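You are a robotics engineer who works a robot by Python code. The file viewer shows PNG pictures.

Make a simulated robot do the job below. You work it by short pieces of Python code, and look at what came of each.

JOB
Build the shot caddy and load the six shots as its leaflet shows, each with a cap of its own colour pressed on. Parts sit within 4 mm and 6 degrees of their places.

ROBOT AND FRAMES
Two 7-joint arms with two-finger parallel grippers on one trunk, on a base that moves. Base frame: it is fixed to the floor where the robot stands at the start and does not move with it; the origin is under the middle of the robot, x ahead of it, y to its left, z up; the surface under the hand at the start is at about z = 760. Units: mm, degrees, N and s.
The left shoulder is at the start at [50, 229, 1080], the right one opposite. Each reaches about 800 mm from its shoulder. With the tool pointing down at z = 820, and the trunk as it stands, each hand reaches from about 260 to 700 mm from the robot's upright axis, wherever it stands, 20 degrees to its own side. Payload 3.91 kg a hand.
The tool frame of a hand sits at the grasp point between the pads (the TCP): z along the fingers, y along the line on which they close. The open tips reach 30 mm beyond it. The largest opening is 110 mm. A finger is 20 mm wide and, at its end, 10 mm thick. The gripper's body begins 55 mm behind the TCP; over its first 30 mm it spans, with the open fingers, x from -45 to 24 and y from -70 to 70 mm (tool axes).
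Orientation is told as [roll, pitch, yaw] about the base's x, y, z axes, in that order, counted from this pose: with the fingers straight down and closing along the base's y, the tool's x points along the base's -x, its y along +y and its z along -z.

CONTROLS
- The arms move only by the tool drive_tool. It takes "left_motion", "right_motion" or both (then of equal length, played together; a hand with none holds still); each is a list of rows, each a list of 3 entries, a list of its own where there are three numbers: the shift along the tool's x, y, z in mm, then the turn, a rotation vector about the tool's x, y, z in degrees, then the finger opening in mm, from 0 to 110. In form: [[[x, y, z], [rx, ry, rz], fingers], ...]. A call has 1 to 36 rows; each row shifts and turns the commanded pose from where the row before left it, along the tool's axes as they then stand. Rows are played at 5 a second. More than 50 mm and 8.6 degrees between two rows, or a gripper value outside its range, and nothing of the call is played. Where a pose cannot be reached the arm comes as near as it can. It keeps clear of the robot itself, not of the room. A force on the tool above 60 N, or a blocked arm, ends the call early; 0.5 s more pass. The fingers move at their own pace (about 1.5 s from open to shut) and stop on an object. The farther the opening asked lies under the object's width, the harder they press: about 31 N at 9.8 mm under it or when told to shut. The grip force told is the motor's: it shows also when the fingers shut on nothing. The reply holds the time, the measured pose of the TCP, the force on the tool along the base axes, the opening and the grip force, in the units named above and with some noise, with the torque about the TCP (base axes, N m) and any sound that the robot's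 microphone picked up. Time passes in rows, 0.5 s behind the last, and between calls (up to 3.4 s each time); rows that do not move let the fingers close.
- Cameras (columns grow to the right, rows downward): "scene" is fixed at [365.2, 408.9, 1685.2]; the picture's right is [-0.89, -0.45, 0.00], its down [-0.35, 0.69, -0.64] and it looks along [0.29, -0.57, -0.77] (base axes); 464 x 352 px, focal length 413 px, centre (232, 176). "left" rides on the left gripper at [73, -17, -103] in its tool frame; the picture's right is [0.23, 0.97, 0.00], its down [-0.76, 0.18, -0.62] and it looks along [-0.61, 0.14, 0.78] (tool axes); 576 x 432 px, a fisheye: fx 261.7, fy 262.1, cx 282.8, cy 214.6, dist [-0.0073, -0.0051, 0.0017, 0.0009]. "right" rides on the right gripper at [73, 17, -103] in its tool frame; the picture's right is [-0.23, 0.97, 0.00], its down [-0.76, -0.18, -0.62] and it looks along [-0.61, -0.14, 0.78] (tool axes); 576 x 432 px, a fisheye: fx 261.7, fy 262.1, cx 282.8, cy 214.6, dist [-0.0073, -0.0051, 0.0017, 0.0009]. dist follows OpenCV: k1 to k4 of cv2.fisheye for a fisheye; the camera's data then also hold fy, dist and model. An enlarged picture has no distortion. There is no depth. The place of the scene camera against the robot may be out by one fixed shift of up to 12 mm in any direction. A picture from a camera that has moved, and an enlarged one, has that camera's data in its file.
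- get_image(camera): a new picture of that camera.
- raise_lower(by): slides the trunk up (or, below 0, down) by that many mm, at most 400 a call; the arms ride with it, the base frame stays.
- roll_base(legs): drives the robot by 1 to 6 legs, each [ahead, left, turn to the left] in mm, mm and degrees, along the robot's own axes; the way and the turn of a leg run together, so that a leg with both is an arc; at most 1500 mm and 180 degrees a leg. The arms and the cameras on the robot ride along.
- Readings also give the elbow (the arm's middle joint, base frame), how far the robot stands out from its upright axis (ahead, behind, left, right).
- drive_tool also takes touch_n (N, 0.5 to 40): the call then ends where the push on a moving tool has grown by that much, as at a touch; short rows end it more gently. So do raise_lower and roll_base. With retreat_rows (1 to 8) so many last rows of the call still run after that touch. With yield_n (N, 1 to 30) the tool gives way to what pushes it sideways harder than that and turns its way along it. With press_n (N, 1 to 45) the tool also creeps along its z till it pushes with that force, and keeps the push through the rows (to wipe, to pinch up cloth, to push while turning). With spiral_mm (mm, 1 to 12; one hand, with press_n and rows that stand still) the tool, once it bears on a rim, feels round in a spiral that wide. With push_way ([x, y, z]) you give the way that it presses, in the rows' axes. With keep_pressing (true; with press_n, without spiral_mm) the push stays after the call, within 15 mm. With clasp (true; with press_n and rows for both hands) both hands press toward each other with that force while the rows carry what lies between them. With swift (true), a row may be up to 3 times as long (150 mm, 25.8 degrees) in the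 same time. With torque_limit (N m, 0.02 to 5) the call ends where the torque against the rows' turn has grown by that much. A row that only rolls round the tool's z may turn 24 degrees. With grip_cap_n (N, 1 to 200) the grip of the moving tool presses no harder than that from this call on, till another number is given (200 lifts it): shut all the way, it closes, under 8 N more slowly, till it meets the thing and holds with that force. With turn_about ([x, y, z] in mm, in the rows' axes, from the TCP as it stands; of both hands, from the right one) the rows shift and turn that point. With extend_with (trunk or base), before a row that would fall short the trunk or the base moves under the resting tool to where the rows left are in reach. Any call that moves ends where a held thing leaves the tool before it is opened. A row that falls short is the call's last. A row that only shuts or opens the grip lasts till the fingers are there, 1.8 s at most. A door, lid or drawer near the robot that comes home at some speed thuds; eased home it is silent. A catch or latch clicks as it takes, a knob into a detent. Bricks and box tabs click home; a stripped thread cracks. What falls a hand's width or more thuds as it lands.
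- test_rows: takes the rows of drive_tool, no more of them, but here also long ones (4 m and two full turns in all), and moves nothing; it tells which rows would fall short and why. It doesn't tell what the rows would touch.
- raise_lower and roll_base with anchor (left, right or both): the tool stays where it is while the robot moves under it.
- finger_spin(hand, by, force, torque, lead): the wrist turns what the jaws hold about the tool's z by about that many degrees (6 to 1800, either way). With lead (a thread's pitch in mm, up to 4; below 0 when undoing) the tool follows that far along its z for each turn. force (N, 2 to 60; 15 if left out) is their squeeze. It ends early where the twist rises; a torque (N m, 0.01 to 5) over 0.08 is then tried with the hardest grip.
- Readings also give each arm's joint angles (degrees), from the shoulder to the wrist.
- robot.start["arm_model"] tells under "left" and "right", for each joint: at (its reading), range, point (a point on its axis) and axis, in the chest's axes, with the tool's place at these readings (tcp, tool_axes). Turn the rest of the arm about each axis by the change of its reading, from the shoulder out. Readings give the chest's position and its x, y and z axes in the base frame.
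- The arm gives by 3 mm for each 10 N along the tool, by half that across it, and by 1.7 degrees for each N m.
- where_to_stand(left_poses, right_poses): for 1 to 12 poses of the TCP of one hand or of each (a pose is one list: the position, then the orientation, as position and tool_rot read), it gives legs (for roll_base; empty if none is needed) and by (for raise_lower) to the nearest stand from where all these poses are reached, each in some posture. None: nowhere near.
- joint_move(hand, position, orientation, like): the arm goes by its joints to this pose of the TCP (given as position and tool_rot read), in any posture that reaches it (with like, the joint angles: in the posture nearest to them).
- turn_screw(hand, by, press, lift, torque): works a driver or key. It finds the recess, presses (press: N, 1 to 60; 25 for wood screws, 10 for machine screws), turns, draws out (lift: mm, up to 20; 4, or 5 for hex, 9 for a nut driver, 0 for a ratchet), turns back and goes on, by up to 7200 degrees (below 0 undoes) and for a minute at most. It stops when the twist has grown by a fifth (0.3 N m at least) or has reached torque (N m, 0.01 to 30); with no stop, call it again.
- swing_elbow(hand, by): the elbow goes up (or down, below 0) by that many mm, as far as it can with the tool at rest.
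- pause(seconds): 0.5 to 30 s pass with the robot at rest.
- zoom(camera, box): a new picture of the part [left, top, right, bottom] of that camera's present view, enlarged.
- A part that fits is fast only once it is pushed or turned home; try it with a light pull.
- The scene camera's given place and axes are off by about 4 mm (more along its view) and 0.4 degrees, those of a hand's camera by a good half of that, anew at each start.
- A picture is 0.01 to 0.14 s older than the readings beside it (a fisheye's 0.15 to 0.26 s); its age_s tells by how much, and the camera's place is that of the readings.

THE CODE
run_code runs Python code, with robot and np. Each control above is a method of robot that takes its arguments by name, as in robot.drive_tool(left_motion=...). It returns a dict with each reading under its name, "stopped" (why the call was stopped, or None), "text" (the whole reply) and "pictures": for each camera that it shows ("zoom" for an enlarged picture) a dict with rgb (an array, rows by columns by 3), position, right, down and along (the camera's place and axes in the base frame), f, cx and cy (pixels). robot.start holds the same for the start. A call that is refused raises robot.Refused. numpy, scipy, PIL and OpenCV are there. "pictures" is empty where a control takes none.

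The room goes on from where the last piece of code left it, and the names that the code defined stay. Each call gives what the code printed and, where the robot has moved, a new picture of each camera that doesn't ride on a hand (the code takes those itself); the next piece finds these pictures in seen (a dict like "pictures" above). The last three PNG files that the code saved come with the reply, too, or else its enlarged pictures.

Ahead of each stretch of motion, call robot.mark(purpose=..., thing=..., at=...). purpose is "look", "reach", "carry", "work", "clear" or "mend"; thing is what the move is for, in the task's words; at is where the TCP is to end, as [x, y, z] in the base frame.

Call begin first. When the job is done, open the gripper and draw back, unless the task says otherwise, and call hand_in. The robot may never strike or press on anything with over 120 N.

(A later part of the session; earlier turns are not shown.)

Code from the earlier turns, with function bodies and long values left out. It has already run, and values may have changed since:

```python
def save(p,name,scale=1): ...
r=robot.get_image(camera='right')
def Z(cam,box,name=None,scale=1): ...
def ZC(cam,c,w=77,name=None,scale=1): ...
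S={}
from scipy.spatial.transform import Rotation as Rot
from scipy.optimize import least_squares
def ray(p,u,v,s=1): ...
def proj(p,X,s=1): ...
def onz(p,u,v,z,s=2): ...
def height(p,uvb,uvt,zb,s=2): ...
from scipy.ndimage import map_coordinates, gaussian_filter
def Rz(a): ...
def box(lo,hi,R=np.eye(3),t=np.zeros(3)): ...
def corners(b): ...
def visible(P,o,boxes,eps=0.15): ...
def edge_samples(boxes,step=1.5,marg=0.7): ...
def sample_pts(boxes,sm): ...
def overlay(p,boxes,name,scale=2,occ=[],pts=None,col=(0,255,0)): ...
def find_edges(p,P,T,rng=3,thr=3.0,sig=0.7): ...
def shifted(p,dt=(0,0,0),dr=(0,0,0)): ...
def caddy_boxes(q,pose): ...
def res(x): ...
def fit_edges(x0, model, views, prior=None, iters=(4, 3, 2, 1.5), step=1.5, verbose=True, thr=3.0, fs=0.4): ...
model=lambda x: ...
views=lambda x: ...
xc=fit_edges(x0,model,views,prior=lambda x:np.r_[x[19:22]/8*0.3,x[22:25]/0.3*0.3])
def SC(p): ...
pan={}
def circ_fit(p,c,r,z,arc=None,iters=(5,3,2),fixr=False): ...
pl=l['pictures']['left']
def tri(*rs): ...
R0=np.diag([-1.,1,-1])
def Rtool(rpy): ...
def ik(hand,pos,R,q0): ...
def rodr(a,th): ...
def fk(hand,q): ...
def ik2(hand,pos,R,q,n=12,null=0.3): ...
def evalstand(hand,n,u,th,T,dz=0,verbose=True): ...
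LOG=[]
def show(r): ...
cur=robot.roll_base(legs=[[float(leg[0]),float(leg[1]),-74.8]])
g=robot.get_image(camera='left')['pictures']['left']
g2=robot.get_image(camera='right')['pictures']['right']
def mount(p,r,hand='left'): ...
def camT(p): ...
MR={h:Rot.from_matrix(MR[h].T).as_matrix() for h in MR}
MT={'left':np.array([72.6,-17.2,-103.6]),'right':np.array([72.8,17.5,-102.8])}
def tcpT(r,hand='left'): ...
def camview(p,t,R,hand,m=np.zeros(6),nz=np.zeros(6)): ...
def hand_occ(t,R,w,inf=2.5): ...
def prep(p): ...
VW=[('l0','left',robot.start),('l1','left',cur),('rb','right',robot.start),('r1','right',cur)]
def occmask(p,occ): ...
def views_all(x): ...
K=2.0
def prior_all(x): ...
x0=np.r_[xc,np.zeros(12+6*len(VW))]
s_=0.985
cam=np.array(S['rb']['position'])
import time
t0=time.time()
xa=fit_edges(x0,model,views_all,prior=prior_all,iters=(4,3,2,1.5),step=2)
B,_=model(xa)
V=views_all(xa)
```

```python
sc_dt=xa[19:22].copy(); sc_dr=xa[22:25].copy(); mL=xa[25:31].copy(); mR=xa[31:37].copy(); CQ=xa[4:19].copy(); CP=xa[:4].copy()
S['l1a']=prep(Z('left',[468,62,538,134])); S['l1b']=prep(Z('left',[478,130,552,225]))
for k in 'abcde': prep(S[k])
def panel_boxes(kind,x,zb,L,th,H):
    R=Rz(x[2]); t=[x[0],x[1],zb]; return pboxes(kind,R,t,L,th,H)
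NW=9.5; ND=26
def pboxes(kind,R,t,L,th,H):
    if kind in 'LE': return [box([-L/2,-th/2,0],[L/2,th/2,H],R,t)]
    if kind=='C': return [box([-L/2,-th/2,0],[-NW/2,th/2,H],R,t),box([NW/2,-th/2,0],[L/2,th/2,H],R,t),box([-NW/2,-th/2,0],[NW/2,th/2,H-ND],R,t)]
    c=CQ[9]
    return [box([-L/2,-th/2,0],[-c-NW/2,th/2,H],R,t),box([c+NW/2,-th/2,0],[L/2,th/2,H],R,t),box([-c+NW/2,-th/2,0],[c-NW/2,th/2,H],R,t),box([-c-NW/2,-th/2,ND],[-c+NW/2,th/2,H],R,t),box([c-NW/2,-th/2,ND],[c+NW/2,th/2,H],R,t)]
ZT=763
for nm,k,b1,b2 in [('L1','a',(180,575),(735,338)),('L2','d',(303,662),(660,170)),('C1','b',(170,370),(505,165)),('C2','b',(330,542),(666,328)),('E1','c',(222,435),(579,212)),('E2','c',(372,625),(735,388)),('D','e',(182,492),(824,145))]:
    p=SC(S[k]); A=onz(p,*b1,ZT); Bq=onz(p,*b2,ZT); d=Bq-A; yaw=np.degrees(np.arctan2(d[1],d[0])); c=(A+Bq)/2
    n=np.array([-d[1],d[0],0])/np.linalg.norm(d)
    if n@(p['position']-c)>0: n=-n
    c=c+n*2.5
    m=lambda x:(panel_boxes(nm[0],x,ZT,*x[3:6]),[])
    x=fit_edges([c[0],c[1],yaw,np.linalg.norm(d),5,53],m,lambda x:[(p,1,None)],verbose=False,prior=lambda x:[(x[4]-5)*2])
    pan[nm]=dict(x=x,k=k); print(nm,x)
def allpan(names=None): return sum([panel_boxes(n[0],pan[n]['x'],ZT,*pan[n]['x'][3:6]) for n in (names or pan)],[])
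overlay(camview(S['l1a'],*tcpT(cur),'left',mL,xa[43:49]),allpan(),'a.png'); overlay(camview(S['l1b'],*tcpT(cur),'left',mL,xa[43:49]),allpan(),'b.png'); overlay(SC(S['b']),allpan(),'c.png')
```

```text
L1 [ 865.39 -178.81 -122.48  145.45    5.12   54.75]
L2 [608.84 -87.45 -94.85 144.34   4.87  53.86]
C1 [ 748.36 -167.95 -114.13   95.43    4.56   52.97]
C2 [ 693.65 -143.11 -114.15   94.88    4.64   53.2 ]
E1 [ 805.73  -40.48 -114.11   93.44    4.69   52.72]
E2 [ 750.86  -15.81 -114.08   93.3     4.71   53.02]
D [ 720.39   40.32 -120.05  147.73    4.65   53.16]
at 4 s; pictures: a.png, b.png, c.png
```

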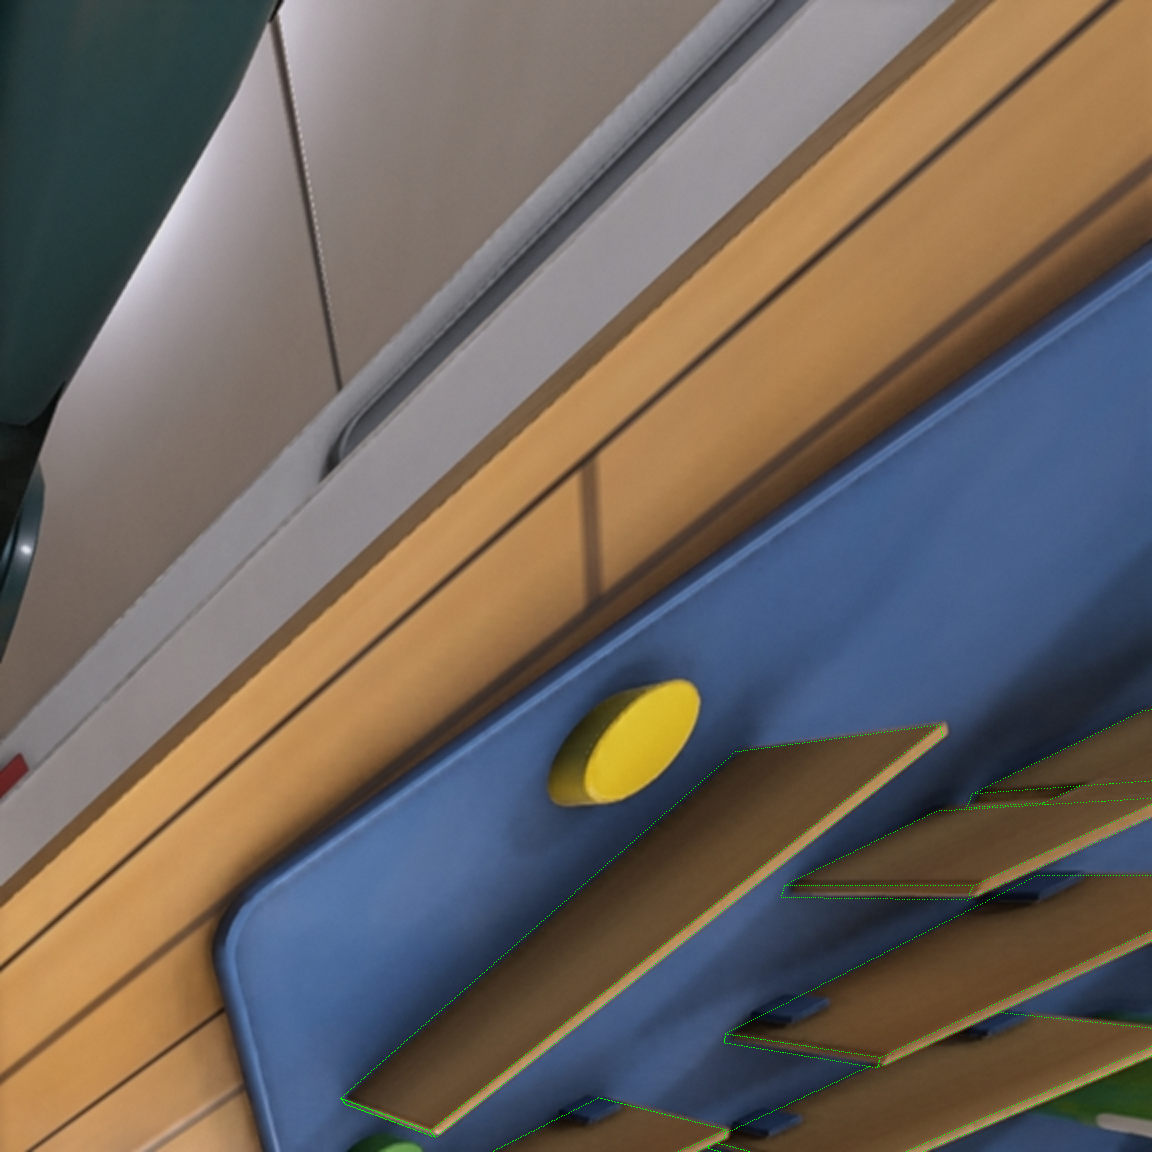

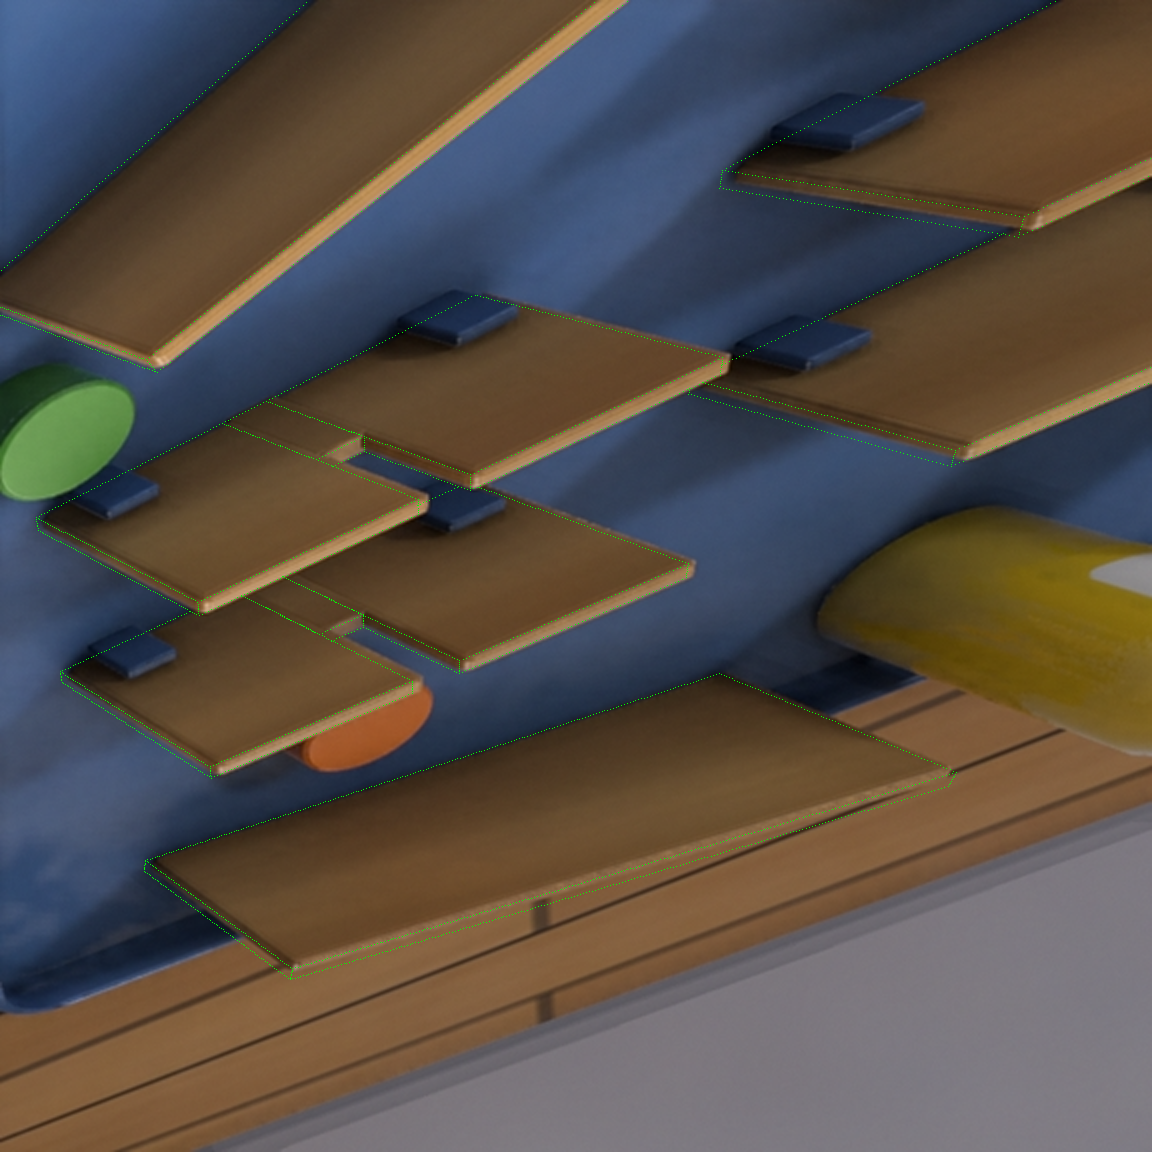

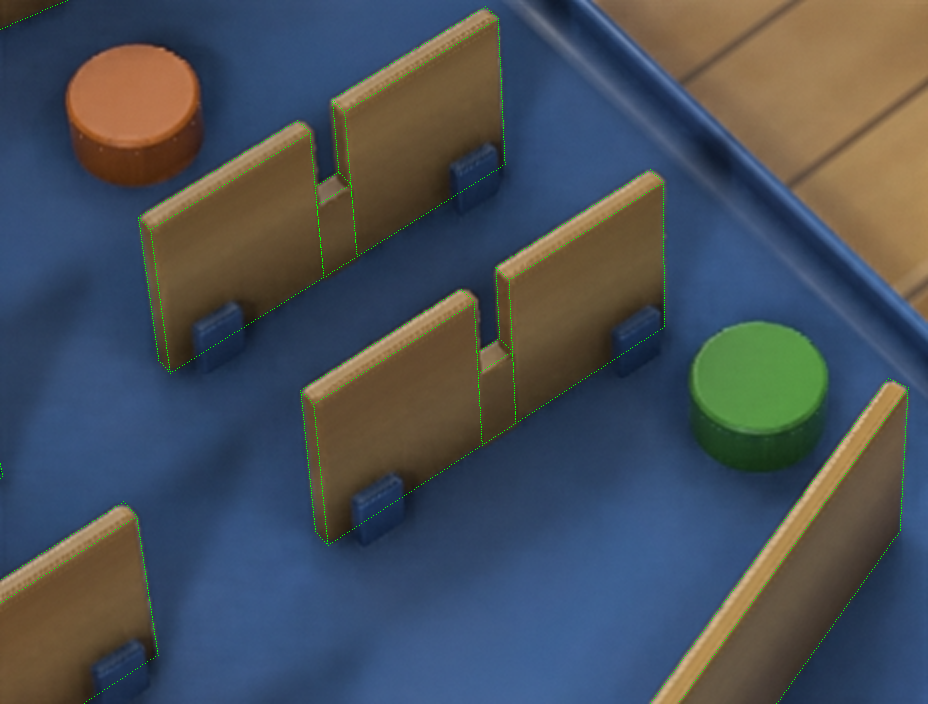

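```python
class C: pass
cmd=C(); cmd.p=np.array([338.1,-291.0,1007.1]); cmd.R=Rtool([0,0,-74.65]); cmd.g=110.
def yaw_of(R): return Rot.from_matrix(R@R0).as_euler('xyz',degrees=True)[2]
def rounded(pts,rad):
    pts=[np.array(p,float) for p in pts]; out=[pts[0]]
    for i in range(1,len(pts)-1):
        a,b,c=pts[i-1],pts[i],pts[i+1]; la=np.linalg.norm(b-a); lc=np.linalg.norm(c-b)
        r_=rad[i-1] if hasattr(rad,'__len__') else rad
        r1,r2=(r_ if hasattr(r_,'__len__') else (r_,r_))
        r1=min(r1,la*(1 if i==1 else .5)); r2=min(r2,lc*(1 if i==len(pts)-2 else .5))
        A=b+(a-b)/la*r1; Cc=b+(c-b)/lc*r2
        for s in np.linspace(0,1,25): out.append((1-s)**2*A+2*s*(1-s)*b+s*s*Cc)
    out.append(pts[-1]); out=np.array(out)
    s=np.r_[0,np.cumsum(np.linalg.norm(np.diff(out,axis=0),axis=1))]+np.arange(len(out))*1e-9
    ss=np.linspace(0,s[-1],801); return np.c_[[np.interp(ss,s,out[:,k]) for k in range(3)]].T,ss
def plan(pts,yaw=None,g=None,rad=50,turn=(0,0),gw=(0,0),vmax=44,v0=10,v1=8,acc=13,R1=None):
    # turn / gw: mm at the start and end of the way in which the hand does not turn / the fingers do not move
    P,ss=rounded([cmd.p]+list(pts),rad); L=ss[-1]
    if R1 is None: R1=cmd.R if yaw is None else Rtool([0,0,yaw])
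    rv=Rot.from_matrix(cmd.R.T@R1).as_rotvec()
    def ramp(w,sm):
        f=np.clip((ss-w[0])/max(L-w[0]-w[1],1e-6),0,1); return (1-sm)*f+sm*f*f*(3-2*f)
    fr=ramp(turn,0.35); fg=ramp(gw,0); g1=cmd.g if g is None else g
    ds=L/800; dr=np.diff(fr)*np.degrees(np.linalg.norm(rv))
    v=np.minimum.reduce([np.full(800,float(vmax)),np.sqrt(v0**2*.25+2*acc*(ss[:-1]+ds/2)),np.sqrt(v1**2*.25+2*acc*0.7*(L-ss[:-1]-ds/2)),8.3*ds/np.maximum(dr,1e-9)])
    tt=np.r_[0,np.cumsum(ds/v)]; N=max(1,int(np.ceil(tt[-1]))); out=[]
    for k in range(1,N+1):
        s=np.interp(tt[-1]*k/N,tt,ss)
        out.append((np.array([np.interp(s,ss,P[:,j]) for j in range(3)]),cmd.R@Rot.from_rotvec(rv*np.interp(s,ss,fr)).as_matrix(),cmd.g+(g1-cmd.g)*np.interp(s,ss,fg)))
    return out
def to_rows(poses):
    p,R=cmd.p,cmd.R; rows=[]
    for p1,R1,g1 in poses:
        rows.append([[round(float(v),3) for v in R.T@(p1-p)],[round(float(v),4) for v in np.degrees(Rot.from_matrix(R.T@R1).as_rotvec())],round(float(np.clip(g1,0,110)),2)]); p,R=p1,R1
    return rows
def hold(n,g=None,after=None):
    p,R,g0=(cmd.p,cmd.R,cmd.g) if after is None else after[-1]
    return [(p.copy(),R,g0 if g is None else g)]*n
def run(poses,test=False,**kw):
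    global cur
    rows=to_rows(poses)
    if test:
        t=robot.test_rows(left_motion=rows); print(len(rows),'rows:',t['text']); return t
    cur=robot.drive_tool(left_motion=rows,**kw); show(cur)
    cmd.g=poses[-1][2]
    if cur['stopped'] is None and not any(k in kw for k in ('press_n','yield_n')):
        cmd.p,cmd.R=poses[-1][0].copy(),poses[-1][1]
        t,R=tcpT(cur); print('    meas-cmd',t-cmd.p,np.degrees(Rot.from_matrix(R@cmd.R.T).as_rotvec()))
    else:
        cmd.p,cmd.R=tcpT(cur); print('    resynced')
    LOG.append((cmd.p.copy(),cmd.R.copy(),cur)); return cur
def fl(v): return [round(float(a),1) for a in v]
x=pan['L2']['x']; tgt=np.array([x[0],x[1],875])
ps=plan([[x[0]-20,x[1]-15,935],tgt],yaw=x[2]+180,g=32,rad=60,turn=(0,15),gw=(0,40))
run(ps,test=True)
```

```text
22 rows: every row is in reach
at 4 s; pictures: scene
```

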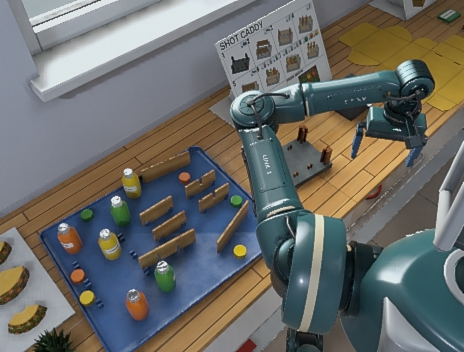

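```python
robot.mark(purpose='reach',thing='first long wall of the caddy',at=fl([x[0],x[1],820]))
run(ps)
def LI(name=None,s=1.5,cam='left'):
    p=robot.get_image(camera=cam)['pictures'][cam]
    if name: save(p,name,s)
    return p
g=LI('l.png'); print(mount(g,cur)[0])
```

```text
stopped: None | t 8.7 | pos [610.0, -87.8, 875.1] rot [0.1, 0.1, 85.3] F [0.3, 0.2, -0.2] M [-0.01, 0.0, -0.01] w 31.9 gf 0.1 | q [86.3, 97.6, -89.8, 132.1, -91.9, 87.0, 14.4]
    ["left joints allow a turn about the tool's z of: [180.0, -150.0]"]
    meas-cmd [ 1.16 -0.35  0.1 ] [-0.09  0.11  0.15]
[  74.59  -16.17 -104.5 ]
at 9 s; pictures: scene, l.png
```

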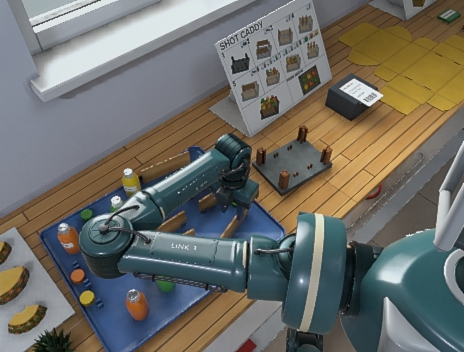

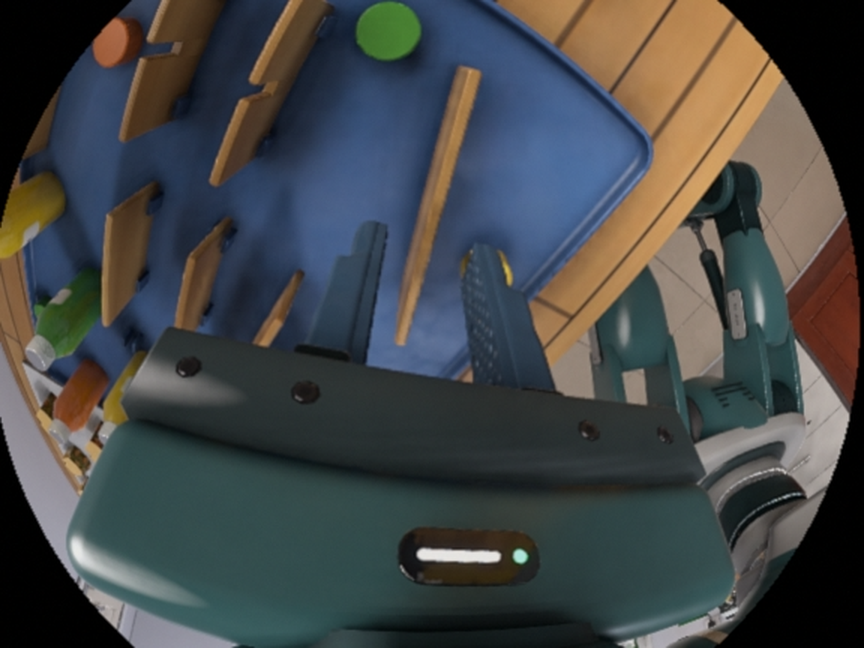

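```python
def fish(hand='left'):
    return dict(f=261.7,fy=262.1,cx=282.8,cy=214.6,dist=np.array([-0.0073,-0.0051,0.0017,0.0009]),model='fisheye')
def est(): 
    t,R=tcpT(cur); return t,R
def zoom_on(P,minw=60,pad=6,t=None,R=None):
    if t is None: t,R=est()
    f_=camview(fish(),t,R,'left',mL); u=proj(f_,P); lo=u.min(0)-pad; hi=u.max(0)+pad
    c=(lo+hi)/2; w=np.maximum(hi-lo,minw); lo=np.clip(c-w/2,0,[576,432]); hi=np.clip(c+w/2,0,[576,432])
    return prep(Z('left',[round(float(v),1) for v in (*lo,*hi)]))
t,R=est()
x=pan['L2']['x']; Bx=panel_boxes('L',x,ZT,*x[3:6]); cs=corners(Bx[0])
za=zoom_on(cs[[1,3,5,7]],80); zb=zoom_on(np.r_[cs[[0,2,4,6]],[t+R@[0,s*20,30] for s in (-1,1)]],80); zc=zoom_on(cs)
overlay(camview(za,t,R,'left',mL),Bx,'a.png',1.6); 
fb=[box([-10,s*16,-20],[10,s*26,30],R,t) for s in (-1,1)]
overlay(camview(zb,t,R,'left',mL),Bx+fb,'b.png',2)
print(za['f'],zb['f'],zc['f'])
```

```text
1082.5 1836.4 640.5
at 9 s; pictures: a.png, b.png
```

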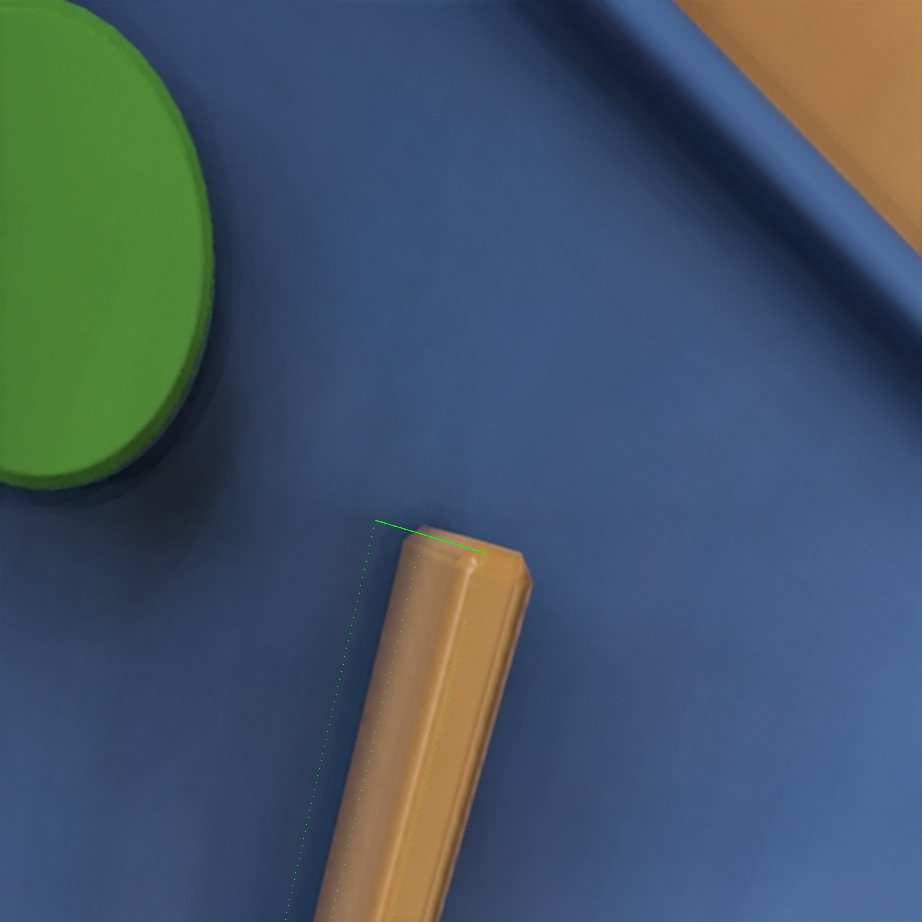

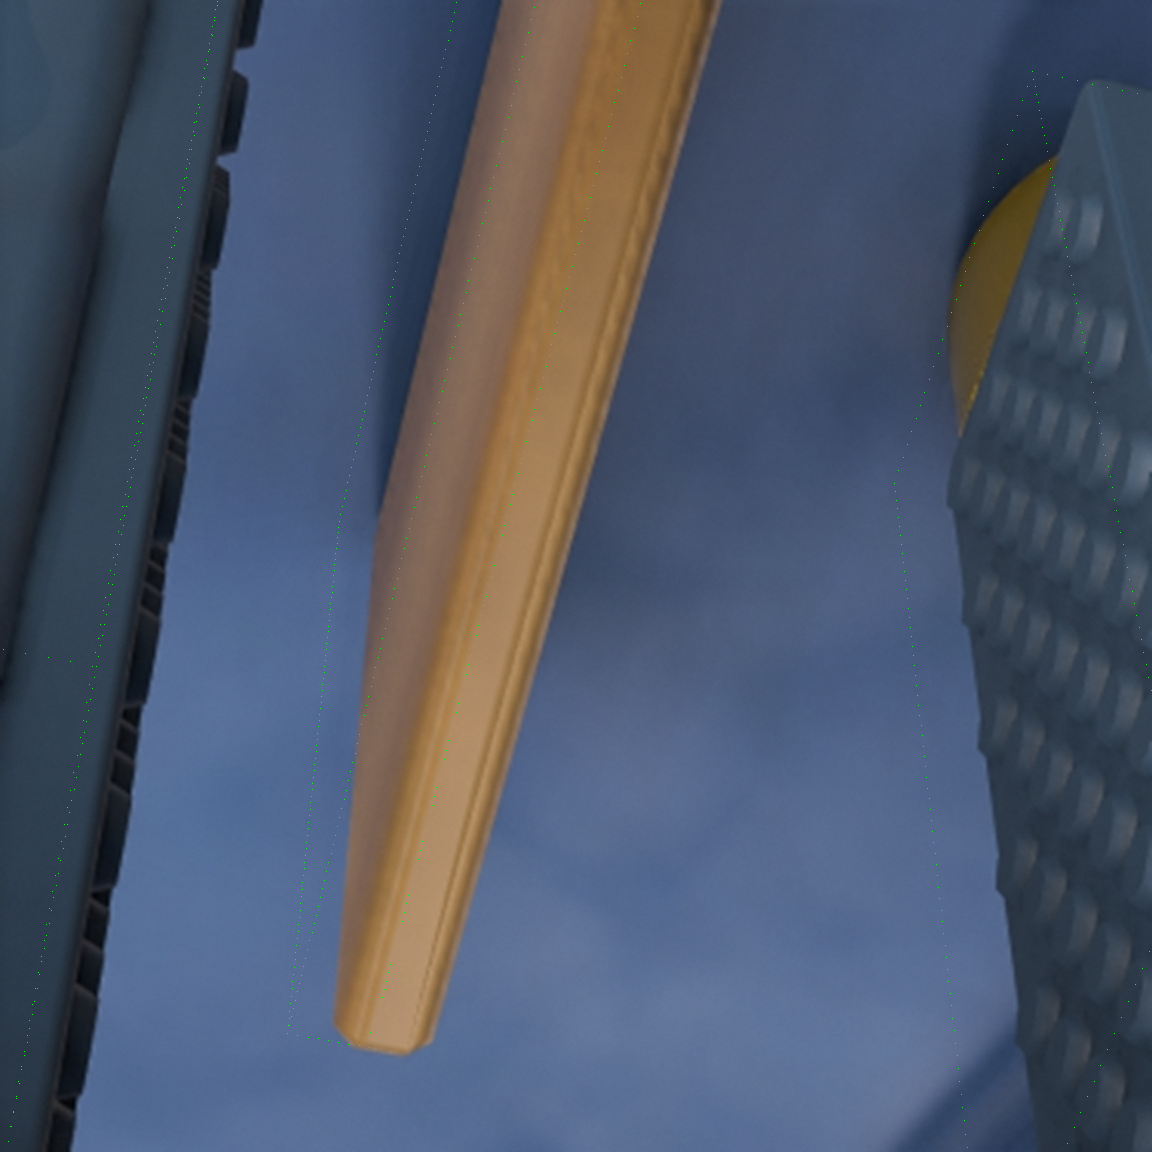

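```python
def sil_samples(boxes,o,r=1.0,step=1.0):
    # silhouette samples of rounded boxes: (box, axis, sign a, sign b, s)
    out=[]
    for bi,(lo,hi,R,t) in enumerate(boxes):
        oo=(o-t)@R
        for k in range(3):
            a,b=[j for j in range(3) if j!=k]
            for sa in (0,1):
                for sb in (0,1):
                    fa=(oo[a]>hi[a]) if sa else (oo[a]<lo[a]); fb=(oo[b]>hi[b]) if sb else (oo[b]<lo[b])
                    if fa!=fb:
                        L=hi[k]-lo[k]-2*r; n=int(np.clip(L/step*(3 if L<8 else 1),3,60))
                        for s in np.linspace(0.04,0.96,n): out.append((bi,k,sa,sb,s))
    return out
def sil_pts(boxes,o,sm,r=1.0):
    sm=np.array(sm); P=np.zeros((len(sm),3));T=P.copy()
    for bi,(lo,hi,R,t) in enumerate(boxes):
        for k in range(3):
            m=(sm[:,0]==bi)&(sm[:,1]==k)
            if not m.any(): continue
            a,b=[j for j in range(3) if j!=k]; q=np.zeros((m.sum(),3)); ow=q.copy()
            q[:,k]=lo[k]+r+sm[m,4]*(hi[k]-lo[k]-2*r); q[:,a]=np.where(sm[m,2]>0,hi[a]-r,lo[a]+r); q[:,b]=np.where(sm[m,3]>0,hi[b]-r,lo[b]+r)
            ow[:,a]=2*sm[m,2]-1; ow[:,b]=2*sm[m,3]-1
            n=np.cross(np.eye(3)[k],q-(o-t)@R); n/=np.linalg.norm(n,axis=1,keepdims=True); n*=np.sign((n*ow).sum(1))[:,None]
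            P[m]=(q+r*n)@R.T+t; T[m]=R[:,k]
    return P,T
def fit_sil(x0,model,V,prior=None,iters=(10,5,3),r=1.0,occ=[],fs=0.7,thr=3):
    x=np.array(x0,float)
    for rng in iters:
        B=model(x); M=[]
        for p in V:
            o=np.array(p['position']); sm=sil_samples(B,o,r); P,T=sil_pts(B,o,sm,r)
            inner=[(lo+0.6,hi-0.6,R,t) for lo,hi,R,t in B]
            e,n,ok,g=find_edges(p,P,T,rng,thr); k=ok&visible(P,o,inner+occ)
            M.append((o,[s for s,kk in zip(sm,k) if kk],e[k],n[k],np.sqrt(np.clip(g[k]/12,0,1))))
        def f(x):
            B=model(x); out=[gw*((proj(p,sil_pts(B,o,sm,r)[0])-e)*n).sum(1) for p,(o,sm,e,n,gw) in zip(V,M) if len(sm)]
            out=np.concatenate(out); out=np.sign(out)*fs*np.sqrt(np.log1p((out/fs)**2))
            return np.r_[out,prior(x)] if prior else out
        oo=least_squares(f,x,max_nfev=25); x=oo.x
    print('  sil n',[len(m[1]) for m in M],'rms %.2f'%np.sqrt(np.mean(oo.fun**2)))
    return x
def silpts(B,p,r=1.0,occ=[]):
    o=np.array(p['position']); sm=[]
    for s in sil_samples(B,o,r,1000): sm.append(s[:4])
    sm=[(*k,s) for k in set(sm) for s in np.linspace(0,1,400)]
    P,_=sil_pts(B,o,sm,r); return P[visible(P,o,[(lo+0.6,hi-0.6,R,t) for lo,hi,R,t in B]+occ)]
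mL=np.array([-0.47,0.0,0.75,0.06,-0.09,0.13])
t,R=cmd.p,cmd.R
V=[camview(z,t,R,'left',mL) for z in (za,zb,zc)]
m=lambda x:panel_boxes('L',x,763.5,x[3],x[4],54)
x1=fit_sil([x[0]-0.4,x[1],x[2],145,5],m,V,occ=hand_occ(t,R,32))
print(x1,(np.r_[x1[:2],817]-t)@R)
overlay(V[0],[],'a.png',1.6,pts=silpts(m(x1),V[0])); 
fb=[box([-10,s*16,-20],[10,s*26,30],R,t) for s in (-1,1)]
overlay(V[1],fb,'b.png',1.6,pts=silpts(m(x1),V[1]))
```

```text
sil n [73, 102, 240] rms 0.45
[606.78 -87.14 -95.2  145.13   4.7 ] [-0.14  2.08 58.  ]
at 9 s; pictures: a.png, b.png
```

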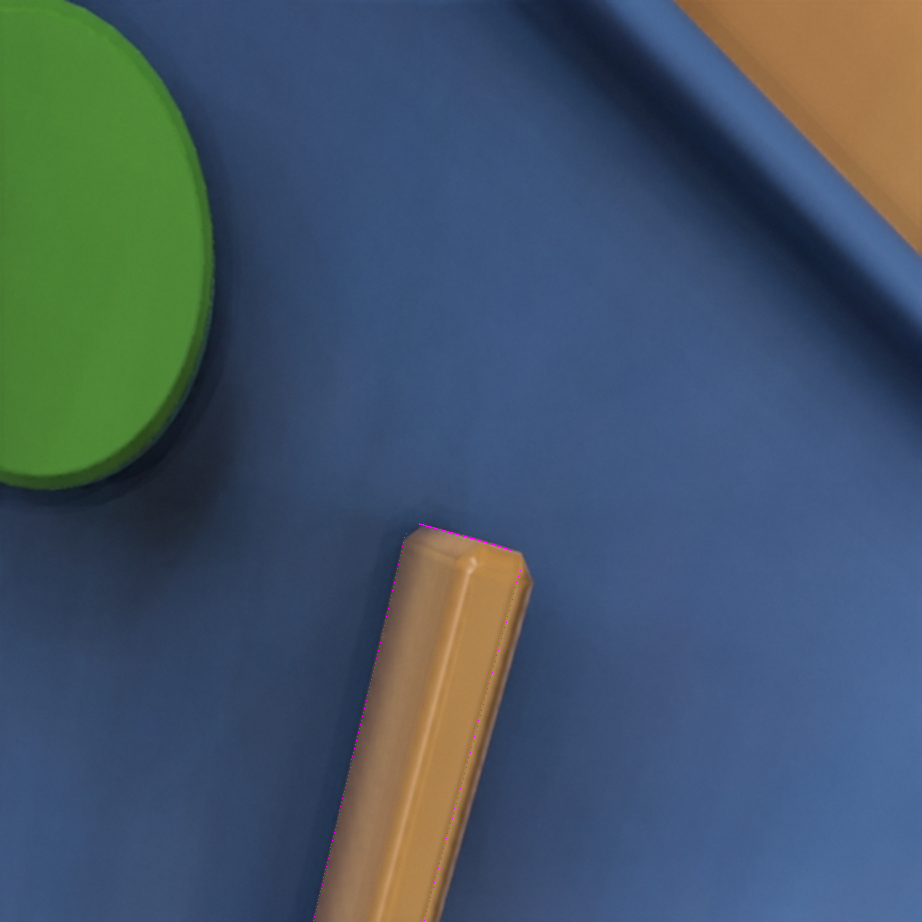

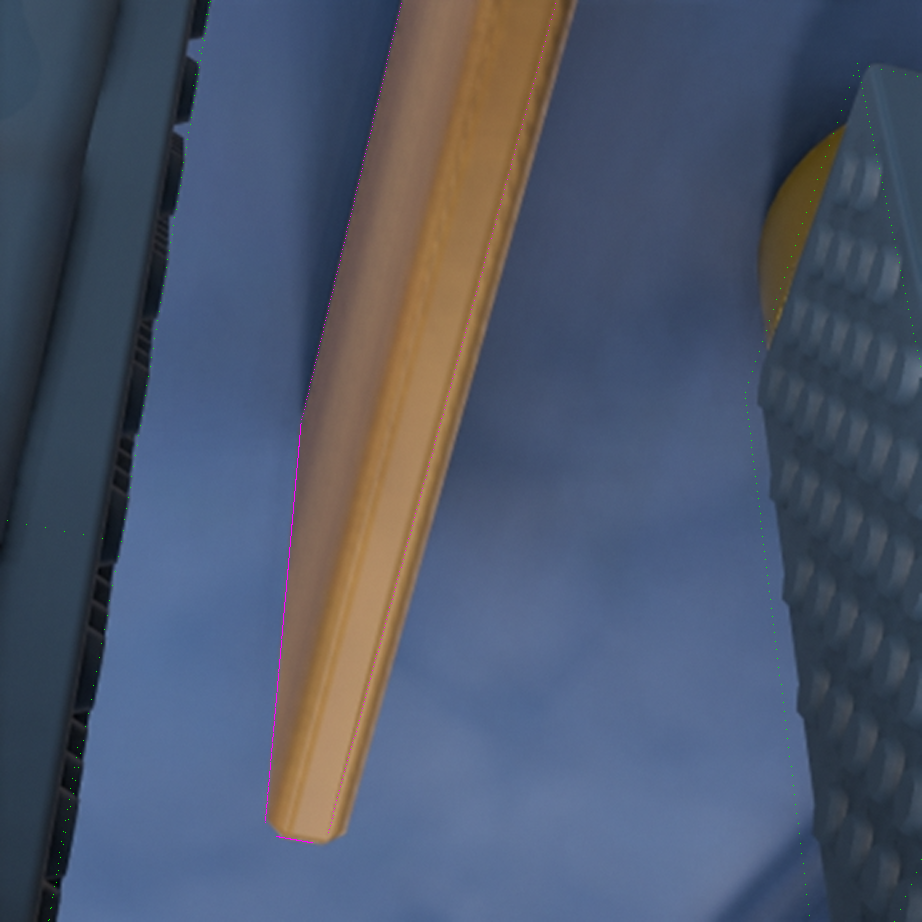

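```python
def chroma(p,w=(1,0,-1)):
    q=dict(p); im=np.array(p['rgb']).astype(float); s=im.sum(2)+30
    ch=gaussian_filter((im@np.array(w,float))/s*250,0.7); q['_g0.7']=[ch,ch*0,ch*0]; return q
mL[1]=-0.15
V=[chroma(camview(z,t,R,'left',mL)) for z in (za,zb,zc)]
x1=fit_sil(np.r_[x1[0]-.4,x1[1:4],6],m,V,occ=hand_occ(t,R,32))
print(x1,(np.r_[x1[:2],817]-t)@R)
overlay(V[0],[],'a.png',1.3,pts=silpts(m(x1),V[0])); overlay(V[1],[],'b.png',1.3,pts=silpts(m(x1),V[1]))
```

```text
sil n [83, 108, 248] rms 0.30
[606.33 -87.13 -95.16 145.16   6.01] [-0.1   2.53 58.  ]
at 9 s; pictures: a.png, b.png
```

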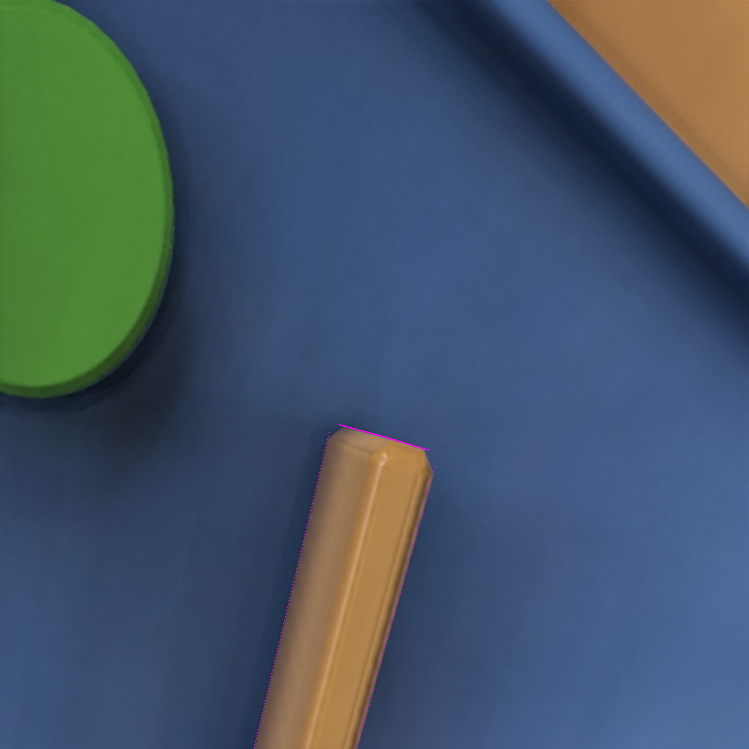

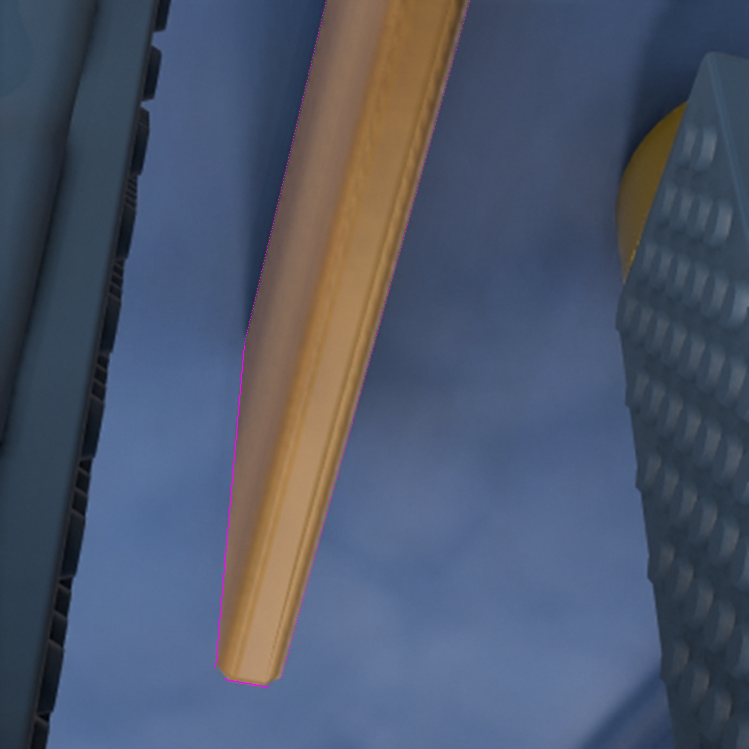

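```python
pan['L2']['x']=np.r_[x1,54]
ps=plan([[x1[0],x1[1],850],[x1[0],x1[1],820]],yaw=x1[2]+180,g=22,rad=12,turn=(0,28),vmax=25)
ps+=hold(1,0,ps)+hold(1,0,ps)
run(ps)
g=LI('l.png')
```

```text
stopped: None | t 10.8 | pos [604.7, -85.5, 818.3] rot [0.1, 0.0, 84.8] F [0.1, -0.6, 0.3] M [-0.01, 0.02, 0.02] w 5.2 gf 30.9 | q [79.2, 95.8, -95.7, 131.1, -100.0, 77.0, 15.8]
    ["left joints allow a turn about the tool's z of: [180.0, -150.0]"]
    meas-cmd [-1.63  1.63 -1.7 ] [ 0.01  0.1  -0.04]
at 11 s; pictures: scene, l.png
```

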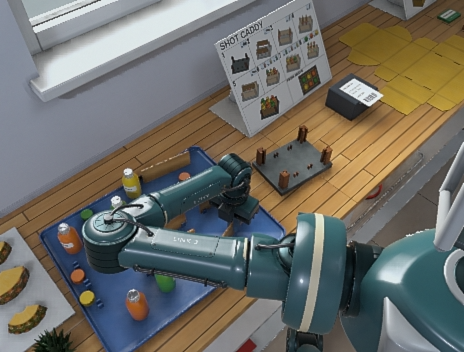

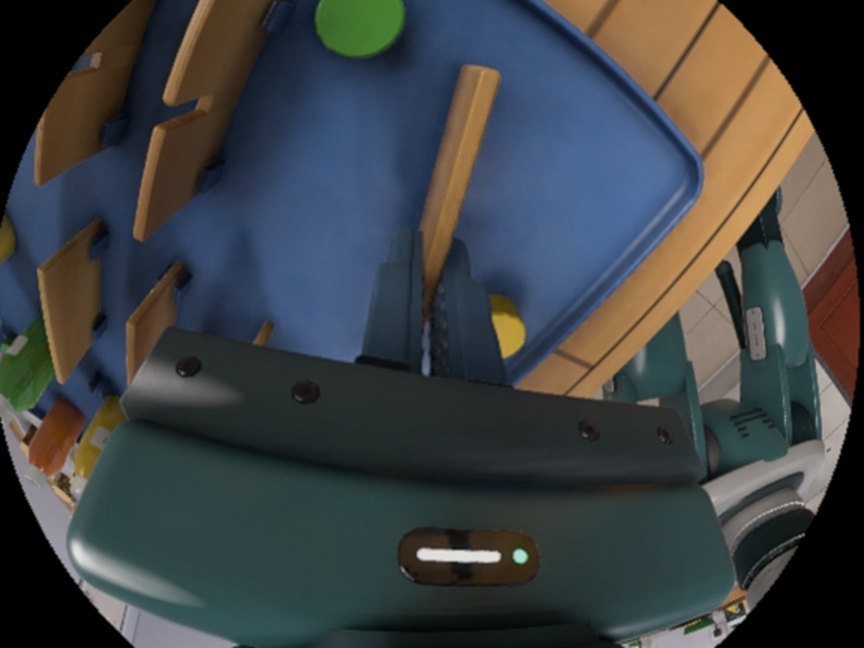

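```python
I3=np.eye(3); O3=np.zeros(3)
RP=np.diag([1.,-1,-1])
def inhand_boxes(kind,x,L,H=54,th=6):
    # x: centre along tool x, y, bottom edge's tool z, yaw about z, pitch about y, roll about x
    Rr=Rot.from_euler('zyx',x[3:6],degrees=True).as_matrix()@RP
    top=np.array([x[0],x[1],x[2]-H])
    return pboxes(kind,Rr,top-Rr@np.array([0,0,H]),L,th,H)
def tool_zoom(P,minw=60,pad=6): return camview(zoom_on(P,minw,pad,O3,I3),O3,I3,'left',mL)
def inhand(kind,L,x0,name='a.png',feat=chroma):
    B=inhand_boxes(kind,x0,L)
    za=tool_zoom([[L/2+s*4,y*5,z] for s in (-1,1) for y in (-1,1) for z in (x0[2],x0[2]-54)],80)
    zc=tool_zoom([[a,y*5,z] for a in (L/2+3,12) for y in (-1,1) for z in (x0[2],x0[2]-54)],80)
    m=lambda x:inhand_boxes(kind,x,L)
    x=fit_sil(x0,m,[feat(za),feat(zc)],occ=hand_occ(O3,I3,6),iters=(24,10,5,3),prior=lambda x:[(x[2]-x0[2])*3,x[4]*10,x[5]*10])
    overlay(zc,[],name,1.5,pts=silpts(m(x),zc)); print('in hand',x); return x,za,zc
ih,za2,zc2=inhand('L',145.1,[0,0,56,0,0,0])
print(mount(g,cur)[0], g['position']-cmd.R@MT['left']-cmd.p)
cq=np.array(cur['left_joint angles']); print('fk',np.array(cur['chest position'])+np.array(cur['chest axes']).T@fk('left',cq)[0],cur['chest position'],cur['robot x, y, heading'])
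for c_,R_,rd in LOG: print(c_,rd['left_position'],np.array(rd['chest position'])+np.array(rd['chest axes']).T@fk('left',np.array(rd['left_joint angles']))[0],rd['chest position'],rd['right_position'])
```

```text
sil n [78, 115] rms 0.26
in hand [ 1.07 -0.16 56.1   0.04  0.03 -0.07]
[  74.45  -16.93 -105.43] [-1.93 -0.21  0.1 ]
fk [606.67 -85.88 818.94] [163.2, 87.2, 1079.9] [162.6, 86.6, -74.8]
[608.84 -87.45 875.  ] [610.0, -87.8, 875.1] [610.62 -87.92 875.49] [163.3, 87.2, 1079.9] [17.7, -364.8, 1069.2]
[606.33 -87.13 820.  ] [604.7, -85.5, 818.3] [606.67 -85.88 818.94] [163.2, 87.2, 1079.9] [17.7, -364.7, 1069.1]
at 11 s; pictures: a.png
```

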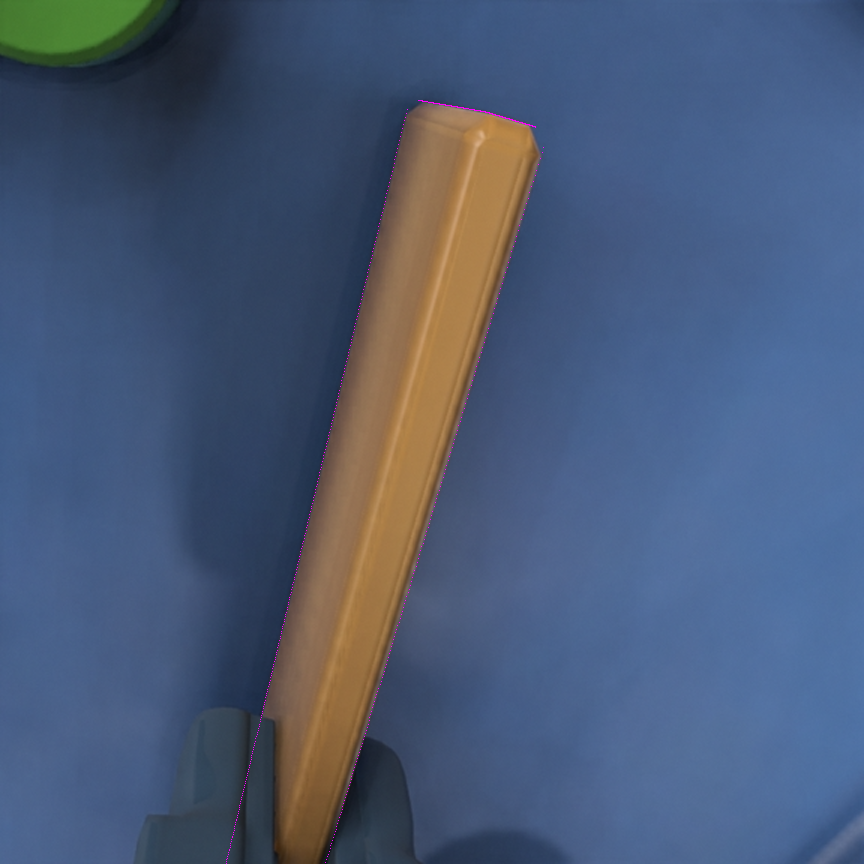

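```python
def c2w(X,Y,Zz=0,cp=None):
    cp=CP if cp is None else cp
    return Rz(cp[3])@np.array([X,Y,Zz],float)+cp[:3]
def w2c(P,cp=None):
    cp=CP if cp is None else cp
    return (np.array(P)-cp[:3])@Rz(cp[3])
rbv=camview(S['rb'],*tcpT(robot.start,'right'),'right',mR)
BL,e_=tri(ray(SC(S['base']),32,122,2),ray(rbv,589,1020,2)); print(BL,e_,w2c(BL))
p0=SC(robot.start['pictures']['scene'])
z1=SC(Z('scene',[205,0,340,140]))
BLs=onz(z1,178,346,BL[2],1); BR=onz(z1,383,197,BL[2],1); print(BLs,BR,w2c(BR))
d=(BR-BLs)/np.linalg.norm(BR-BLs); o,dd=ray(z1,87,109,1); TLc=o+dd*((BLs-o)@d)/(dd@d); print(TLc,w2c(TLc))
```

```text
[ 714.28 -413.89  760.78] [0.2, 0.2] [-32.58 160.89 -16.22]
[ 713.18 -417.62  760.78] [ 580.14 -814.03  760.78] [383.04 234.13 -16.22]
[ 857.23 -465.97 1021.36] [-55.1  311.37 244.35]
at 11 s; pictures: 058_zoom.png
```

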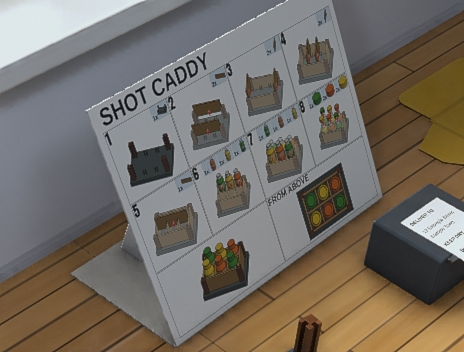

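```python
def tcp_for(X,Y,zb,dyaw,ih,cp=None):
    cp=CP if cp is None else cp
    yaw=cp[3]+dyaw+ih[3]; R=Rtool([0,0,yaw])
    return c2w(X,Y,zb,cp)-R@np.array(ih[:3]),yaw
YW=CQ[1]+CQ[3]/2; XW=CQ[0]+CQ[3]/2
tp,yw=tcp_for(0,YW,56+7,180,ih); print(tp,yw)
robot.mark(purpose='carry',thing='first long wall into the back slots of the caddy base',at=fl(tp-[0,0,63]))
ps=plan([[*cmd.p[:2],925],[tp[0],tp[1],925],tp],yaw=yw,rad=[(45,60),(50,24)],turn=(60,30))
run(ps)
g=LI('l.png')
```

```text
[ 603.16 -389.36  896.11] 61.51561683918499
stopped: None | t 13.9 | pos [601.6, -387.6, 896.3] rot [-0.1, 0.1, 61.6] F [-0.3, -0.3, -1.0] M [0.02, -0.01, 0.04] w 5.2 gf 30.5 | q [92.3, 40.6, -92.0, 67.4, -88.3, 90.1, -16.9]
    ["left joints allow a turn about the tool's z of: [150.0, -190.0]"]
    meas-cmd [-1.56  1.76  0.19] [-0.14 -0.04  0.08]
at 14 s; pictures: scene, l.png
```

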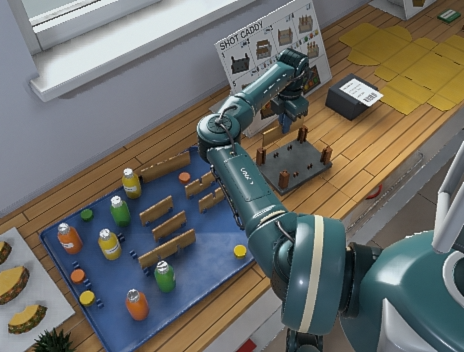

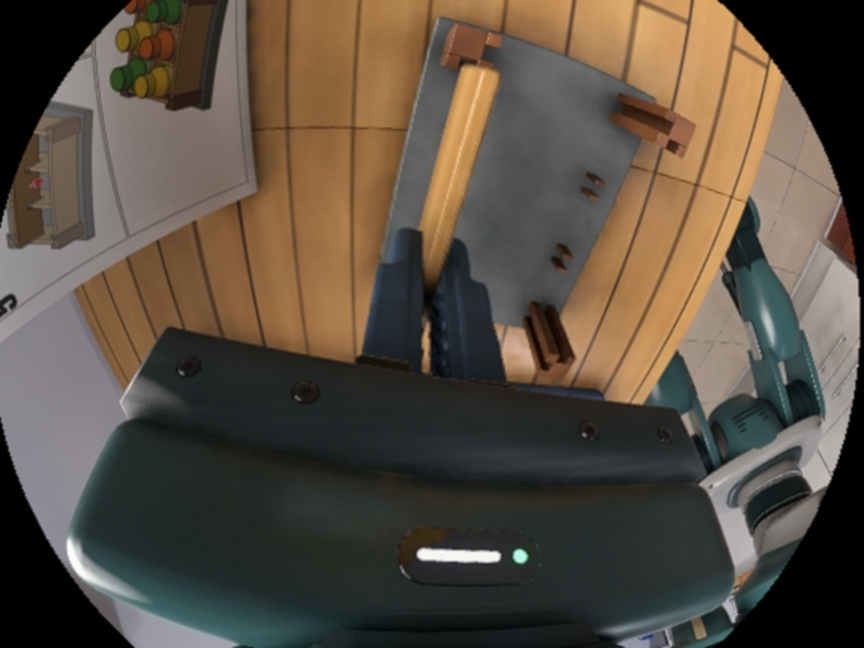

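```python
def post_pts(sx,sy,top=False):
    return [c2w(sx*a,sy*b,z) for a in (66,88) for b in (40,62) for z in ((56,45) if top else (0,56))]
def in_view(P,t,R):
    u=proj(camview(fish(),t,R,'left',mL),np.mean(P,0))[0]; return 20<u[0]<556 and 5<u[1]<260
def locate(extra=[],held=None,name='a.png',w=6,dbg=False,zs=None):
    # tool pose against the caddy model, from the hand camera
    t,R=est()
    if zs is None:
        zs=[]
        for sx in (-1,1):
            for sy in (-1,1):
                P=post_pts(sx,sy)
                if in_view(P,t,R): zs.append(zoom_on(P,70))
        u=proj(camview(fish(),t,R,'left',mL),[c2w(a,b,0) for a in (-94,94) for b in (-68,68)])
        lo=np.clip(u.min(0)-5,[110,5],[480,260]); hi=np.clip(u.max(0)+5,[110,5],[480,260])
        zs.append(prep(Z('left',[round(float(v)) for v in (*lo,*hi)])))
    B=caddy_boxes(CQ,CP)
    def occs(t,R):
        o=hand_occ(t,R,w)
        if held is not None: o+=[(lo-1,hi+1,R@Rr,t+R@tt) for lo,hi,Rr,tt in held]
        return o
    def pose(x): return t+x[:3],Rot.from_rotvec(np.radians(x[3:])).as_matrix()@R
    ex=[(lo-0.8,hi+0.8,Rr,tt) for lo,hi,Rr,tt in extra]
    def views(x):
        return [(q,1,occmask(q,occs(*pose(x)))) for q in [camview(z,*pose(x),'left',mL) for z in zs]]
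    zs0=zs; zs=zs0[-1:]
    x=fit_edges(np.zeros(6),lambda x:(B,ex),views,prior=lambda x:np.r_[x[:3]/1.5,x[3:]/0.15],iters=(8,5,3),step=1.5,verbose=False)
    zs=zs0
    x=fit_edges(x,lambda x:(B,ex),views,prior=lambda x:np.r_[x[:3]/2,x[3:]/0.2],iters=(5,3,2),step=1.0)
    tv,Rv=pose(x); print('seen-meas',x,' seen-cmd',tv-cmd.p,np.degrees(Rot.from_matrix(Rv@cmd.R.T).as_rotvec()))
    if name: overlay(views(x)[-1][0],B,name,1.6,occ=occs(tv,Rv)+ex)
    return tv,Rv,zs
def report(tv,Rv,kind,ih,L):
    lo,hi,Rr,tt=inhand_boxes('L',ih,L)[0]
    E=np.array([w2c(tv+Rv@(tt+Rr@[s*L/2,0,z])) for z in (0,54) for s in (1,-1)])
    print('bottom near/far',E[0],E[1],'top near/far',E[2],E[3]); return E
ihb,_,_=inhand('L',145.1,ih,name='b.png',feat=lambda p:p)
tv,Rv,zs=locate(held=inhand_boxes('L',ih,145.1))
E=report(tv,Rv,'L',ih,145.1); print('want Y',YW)
def heldw(kind,ih,L,t,R): return [(lo,hi,R@Rr,t+R@tt) for lo,hi,Rr,tt in inhand_boxes(kind,ih,L)]
sv=SC(prep(ZC('scene',(282,140),72)))
overlay(sv,caddy_boxes(CQ,CP)+heldw('L',ih,145.1,tv,Rv),'c.png',2.4)
```

```text
sil n [78, 116] rms 0.37
in hand [ 1.07 -0.12 56.17  0.08  0.03 -0.03]
n [210, 0, 297, 214, 1072] rms 0.408
seen-meas [ 2.35 -0.05  0.16  0.12  0.03  0.16]  seen-cmd [0.79 1.71 0.35] [-0.01 -0.01  0.25]
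bottom near/far [70.7  51.86 63.4 ] [-74.39  51.23  63.3 ] top near/far [ 70.66  51.91 117.4 ] [-74.43  51.28 117.3 ]
want Y 51.7155379029514
at 14 s; pictures: b.png, a.png, c.png
```

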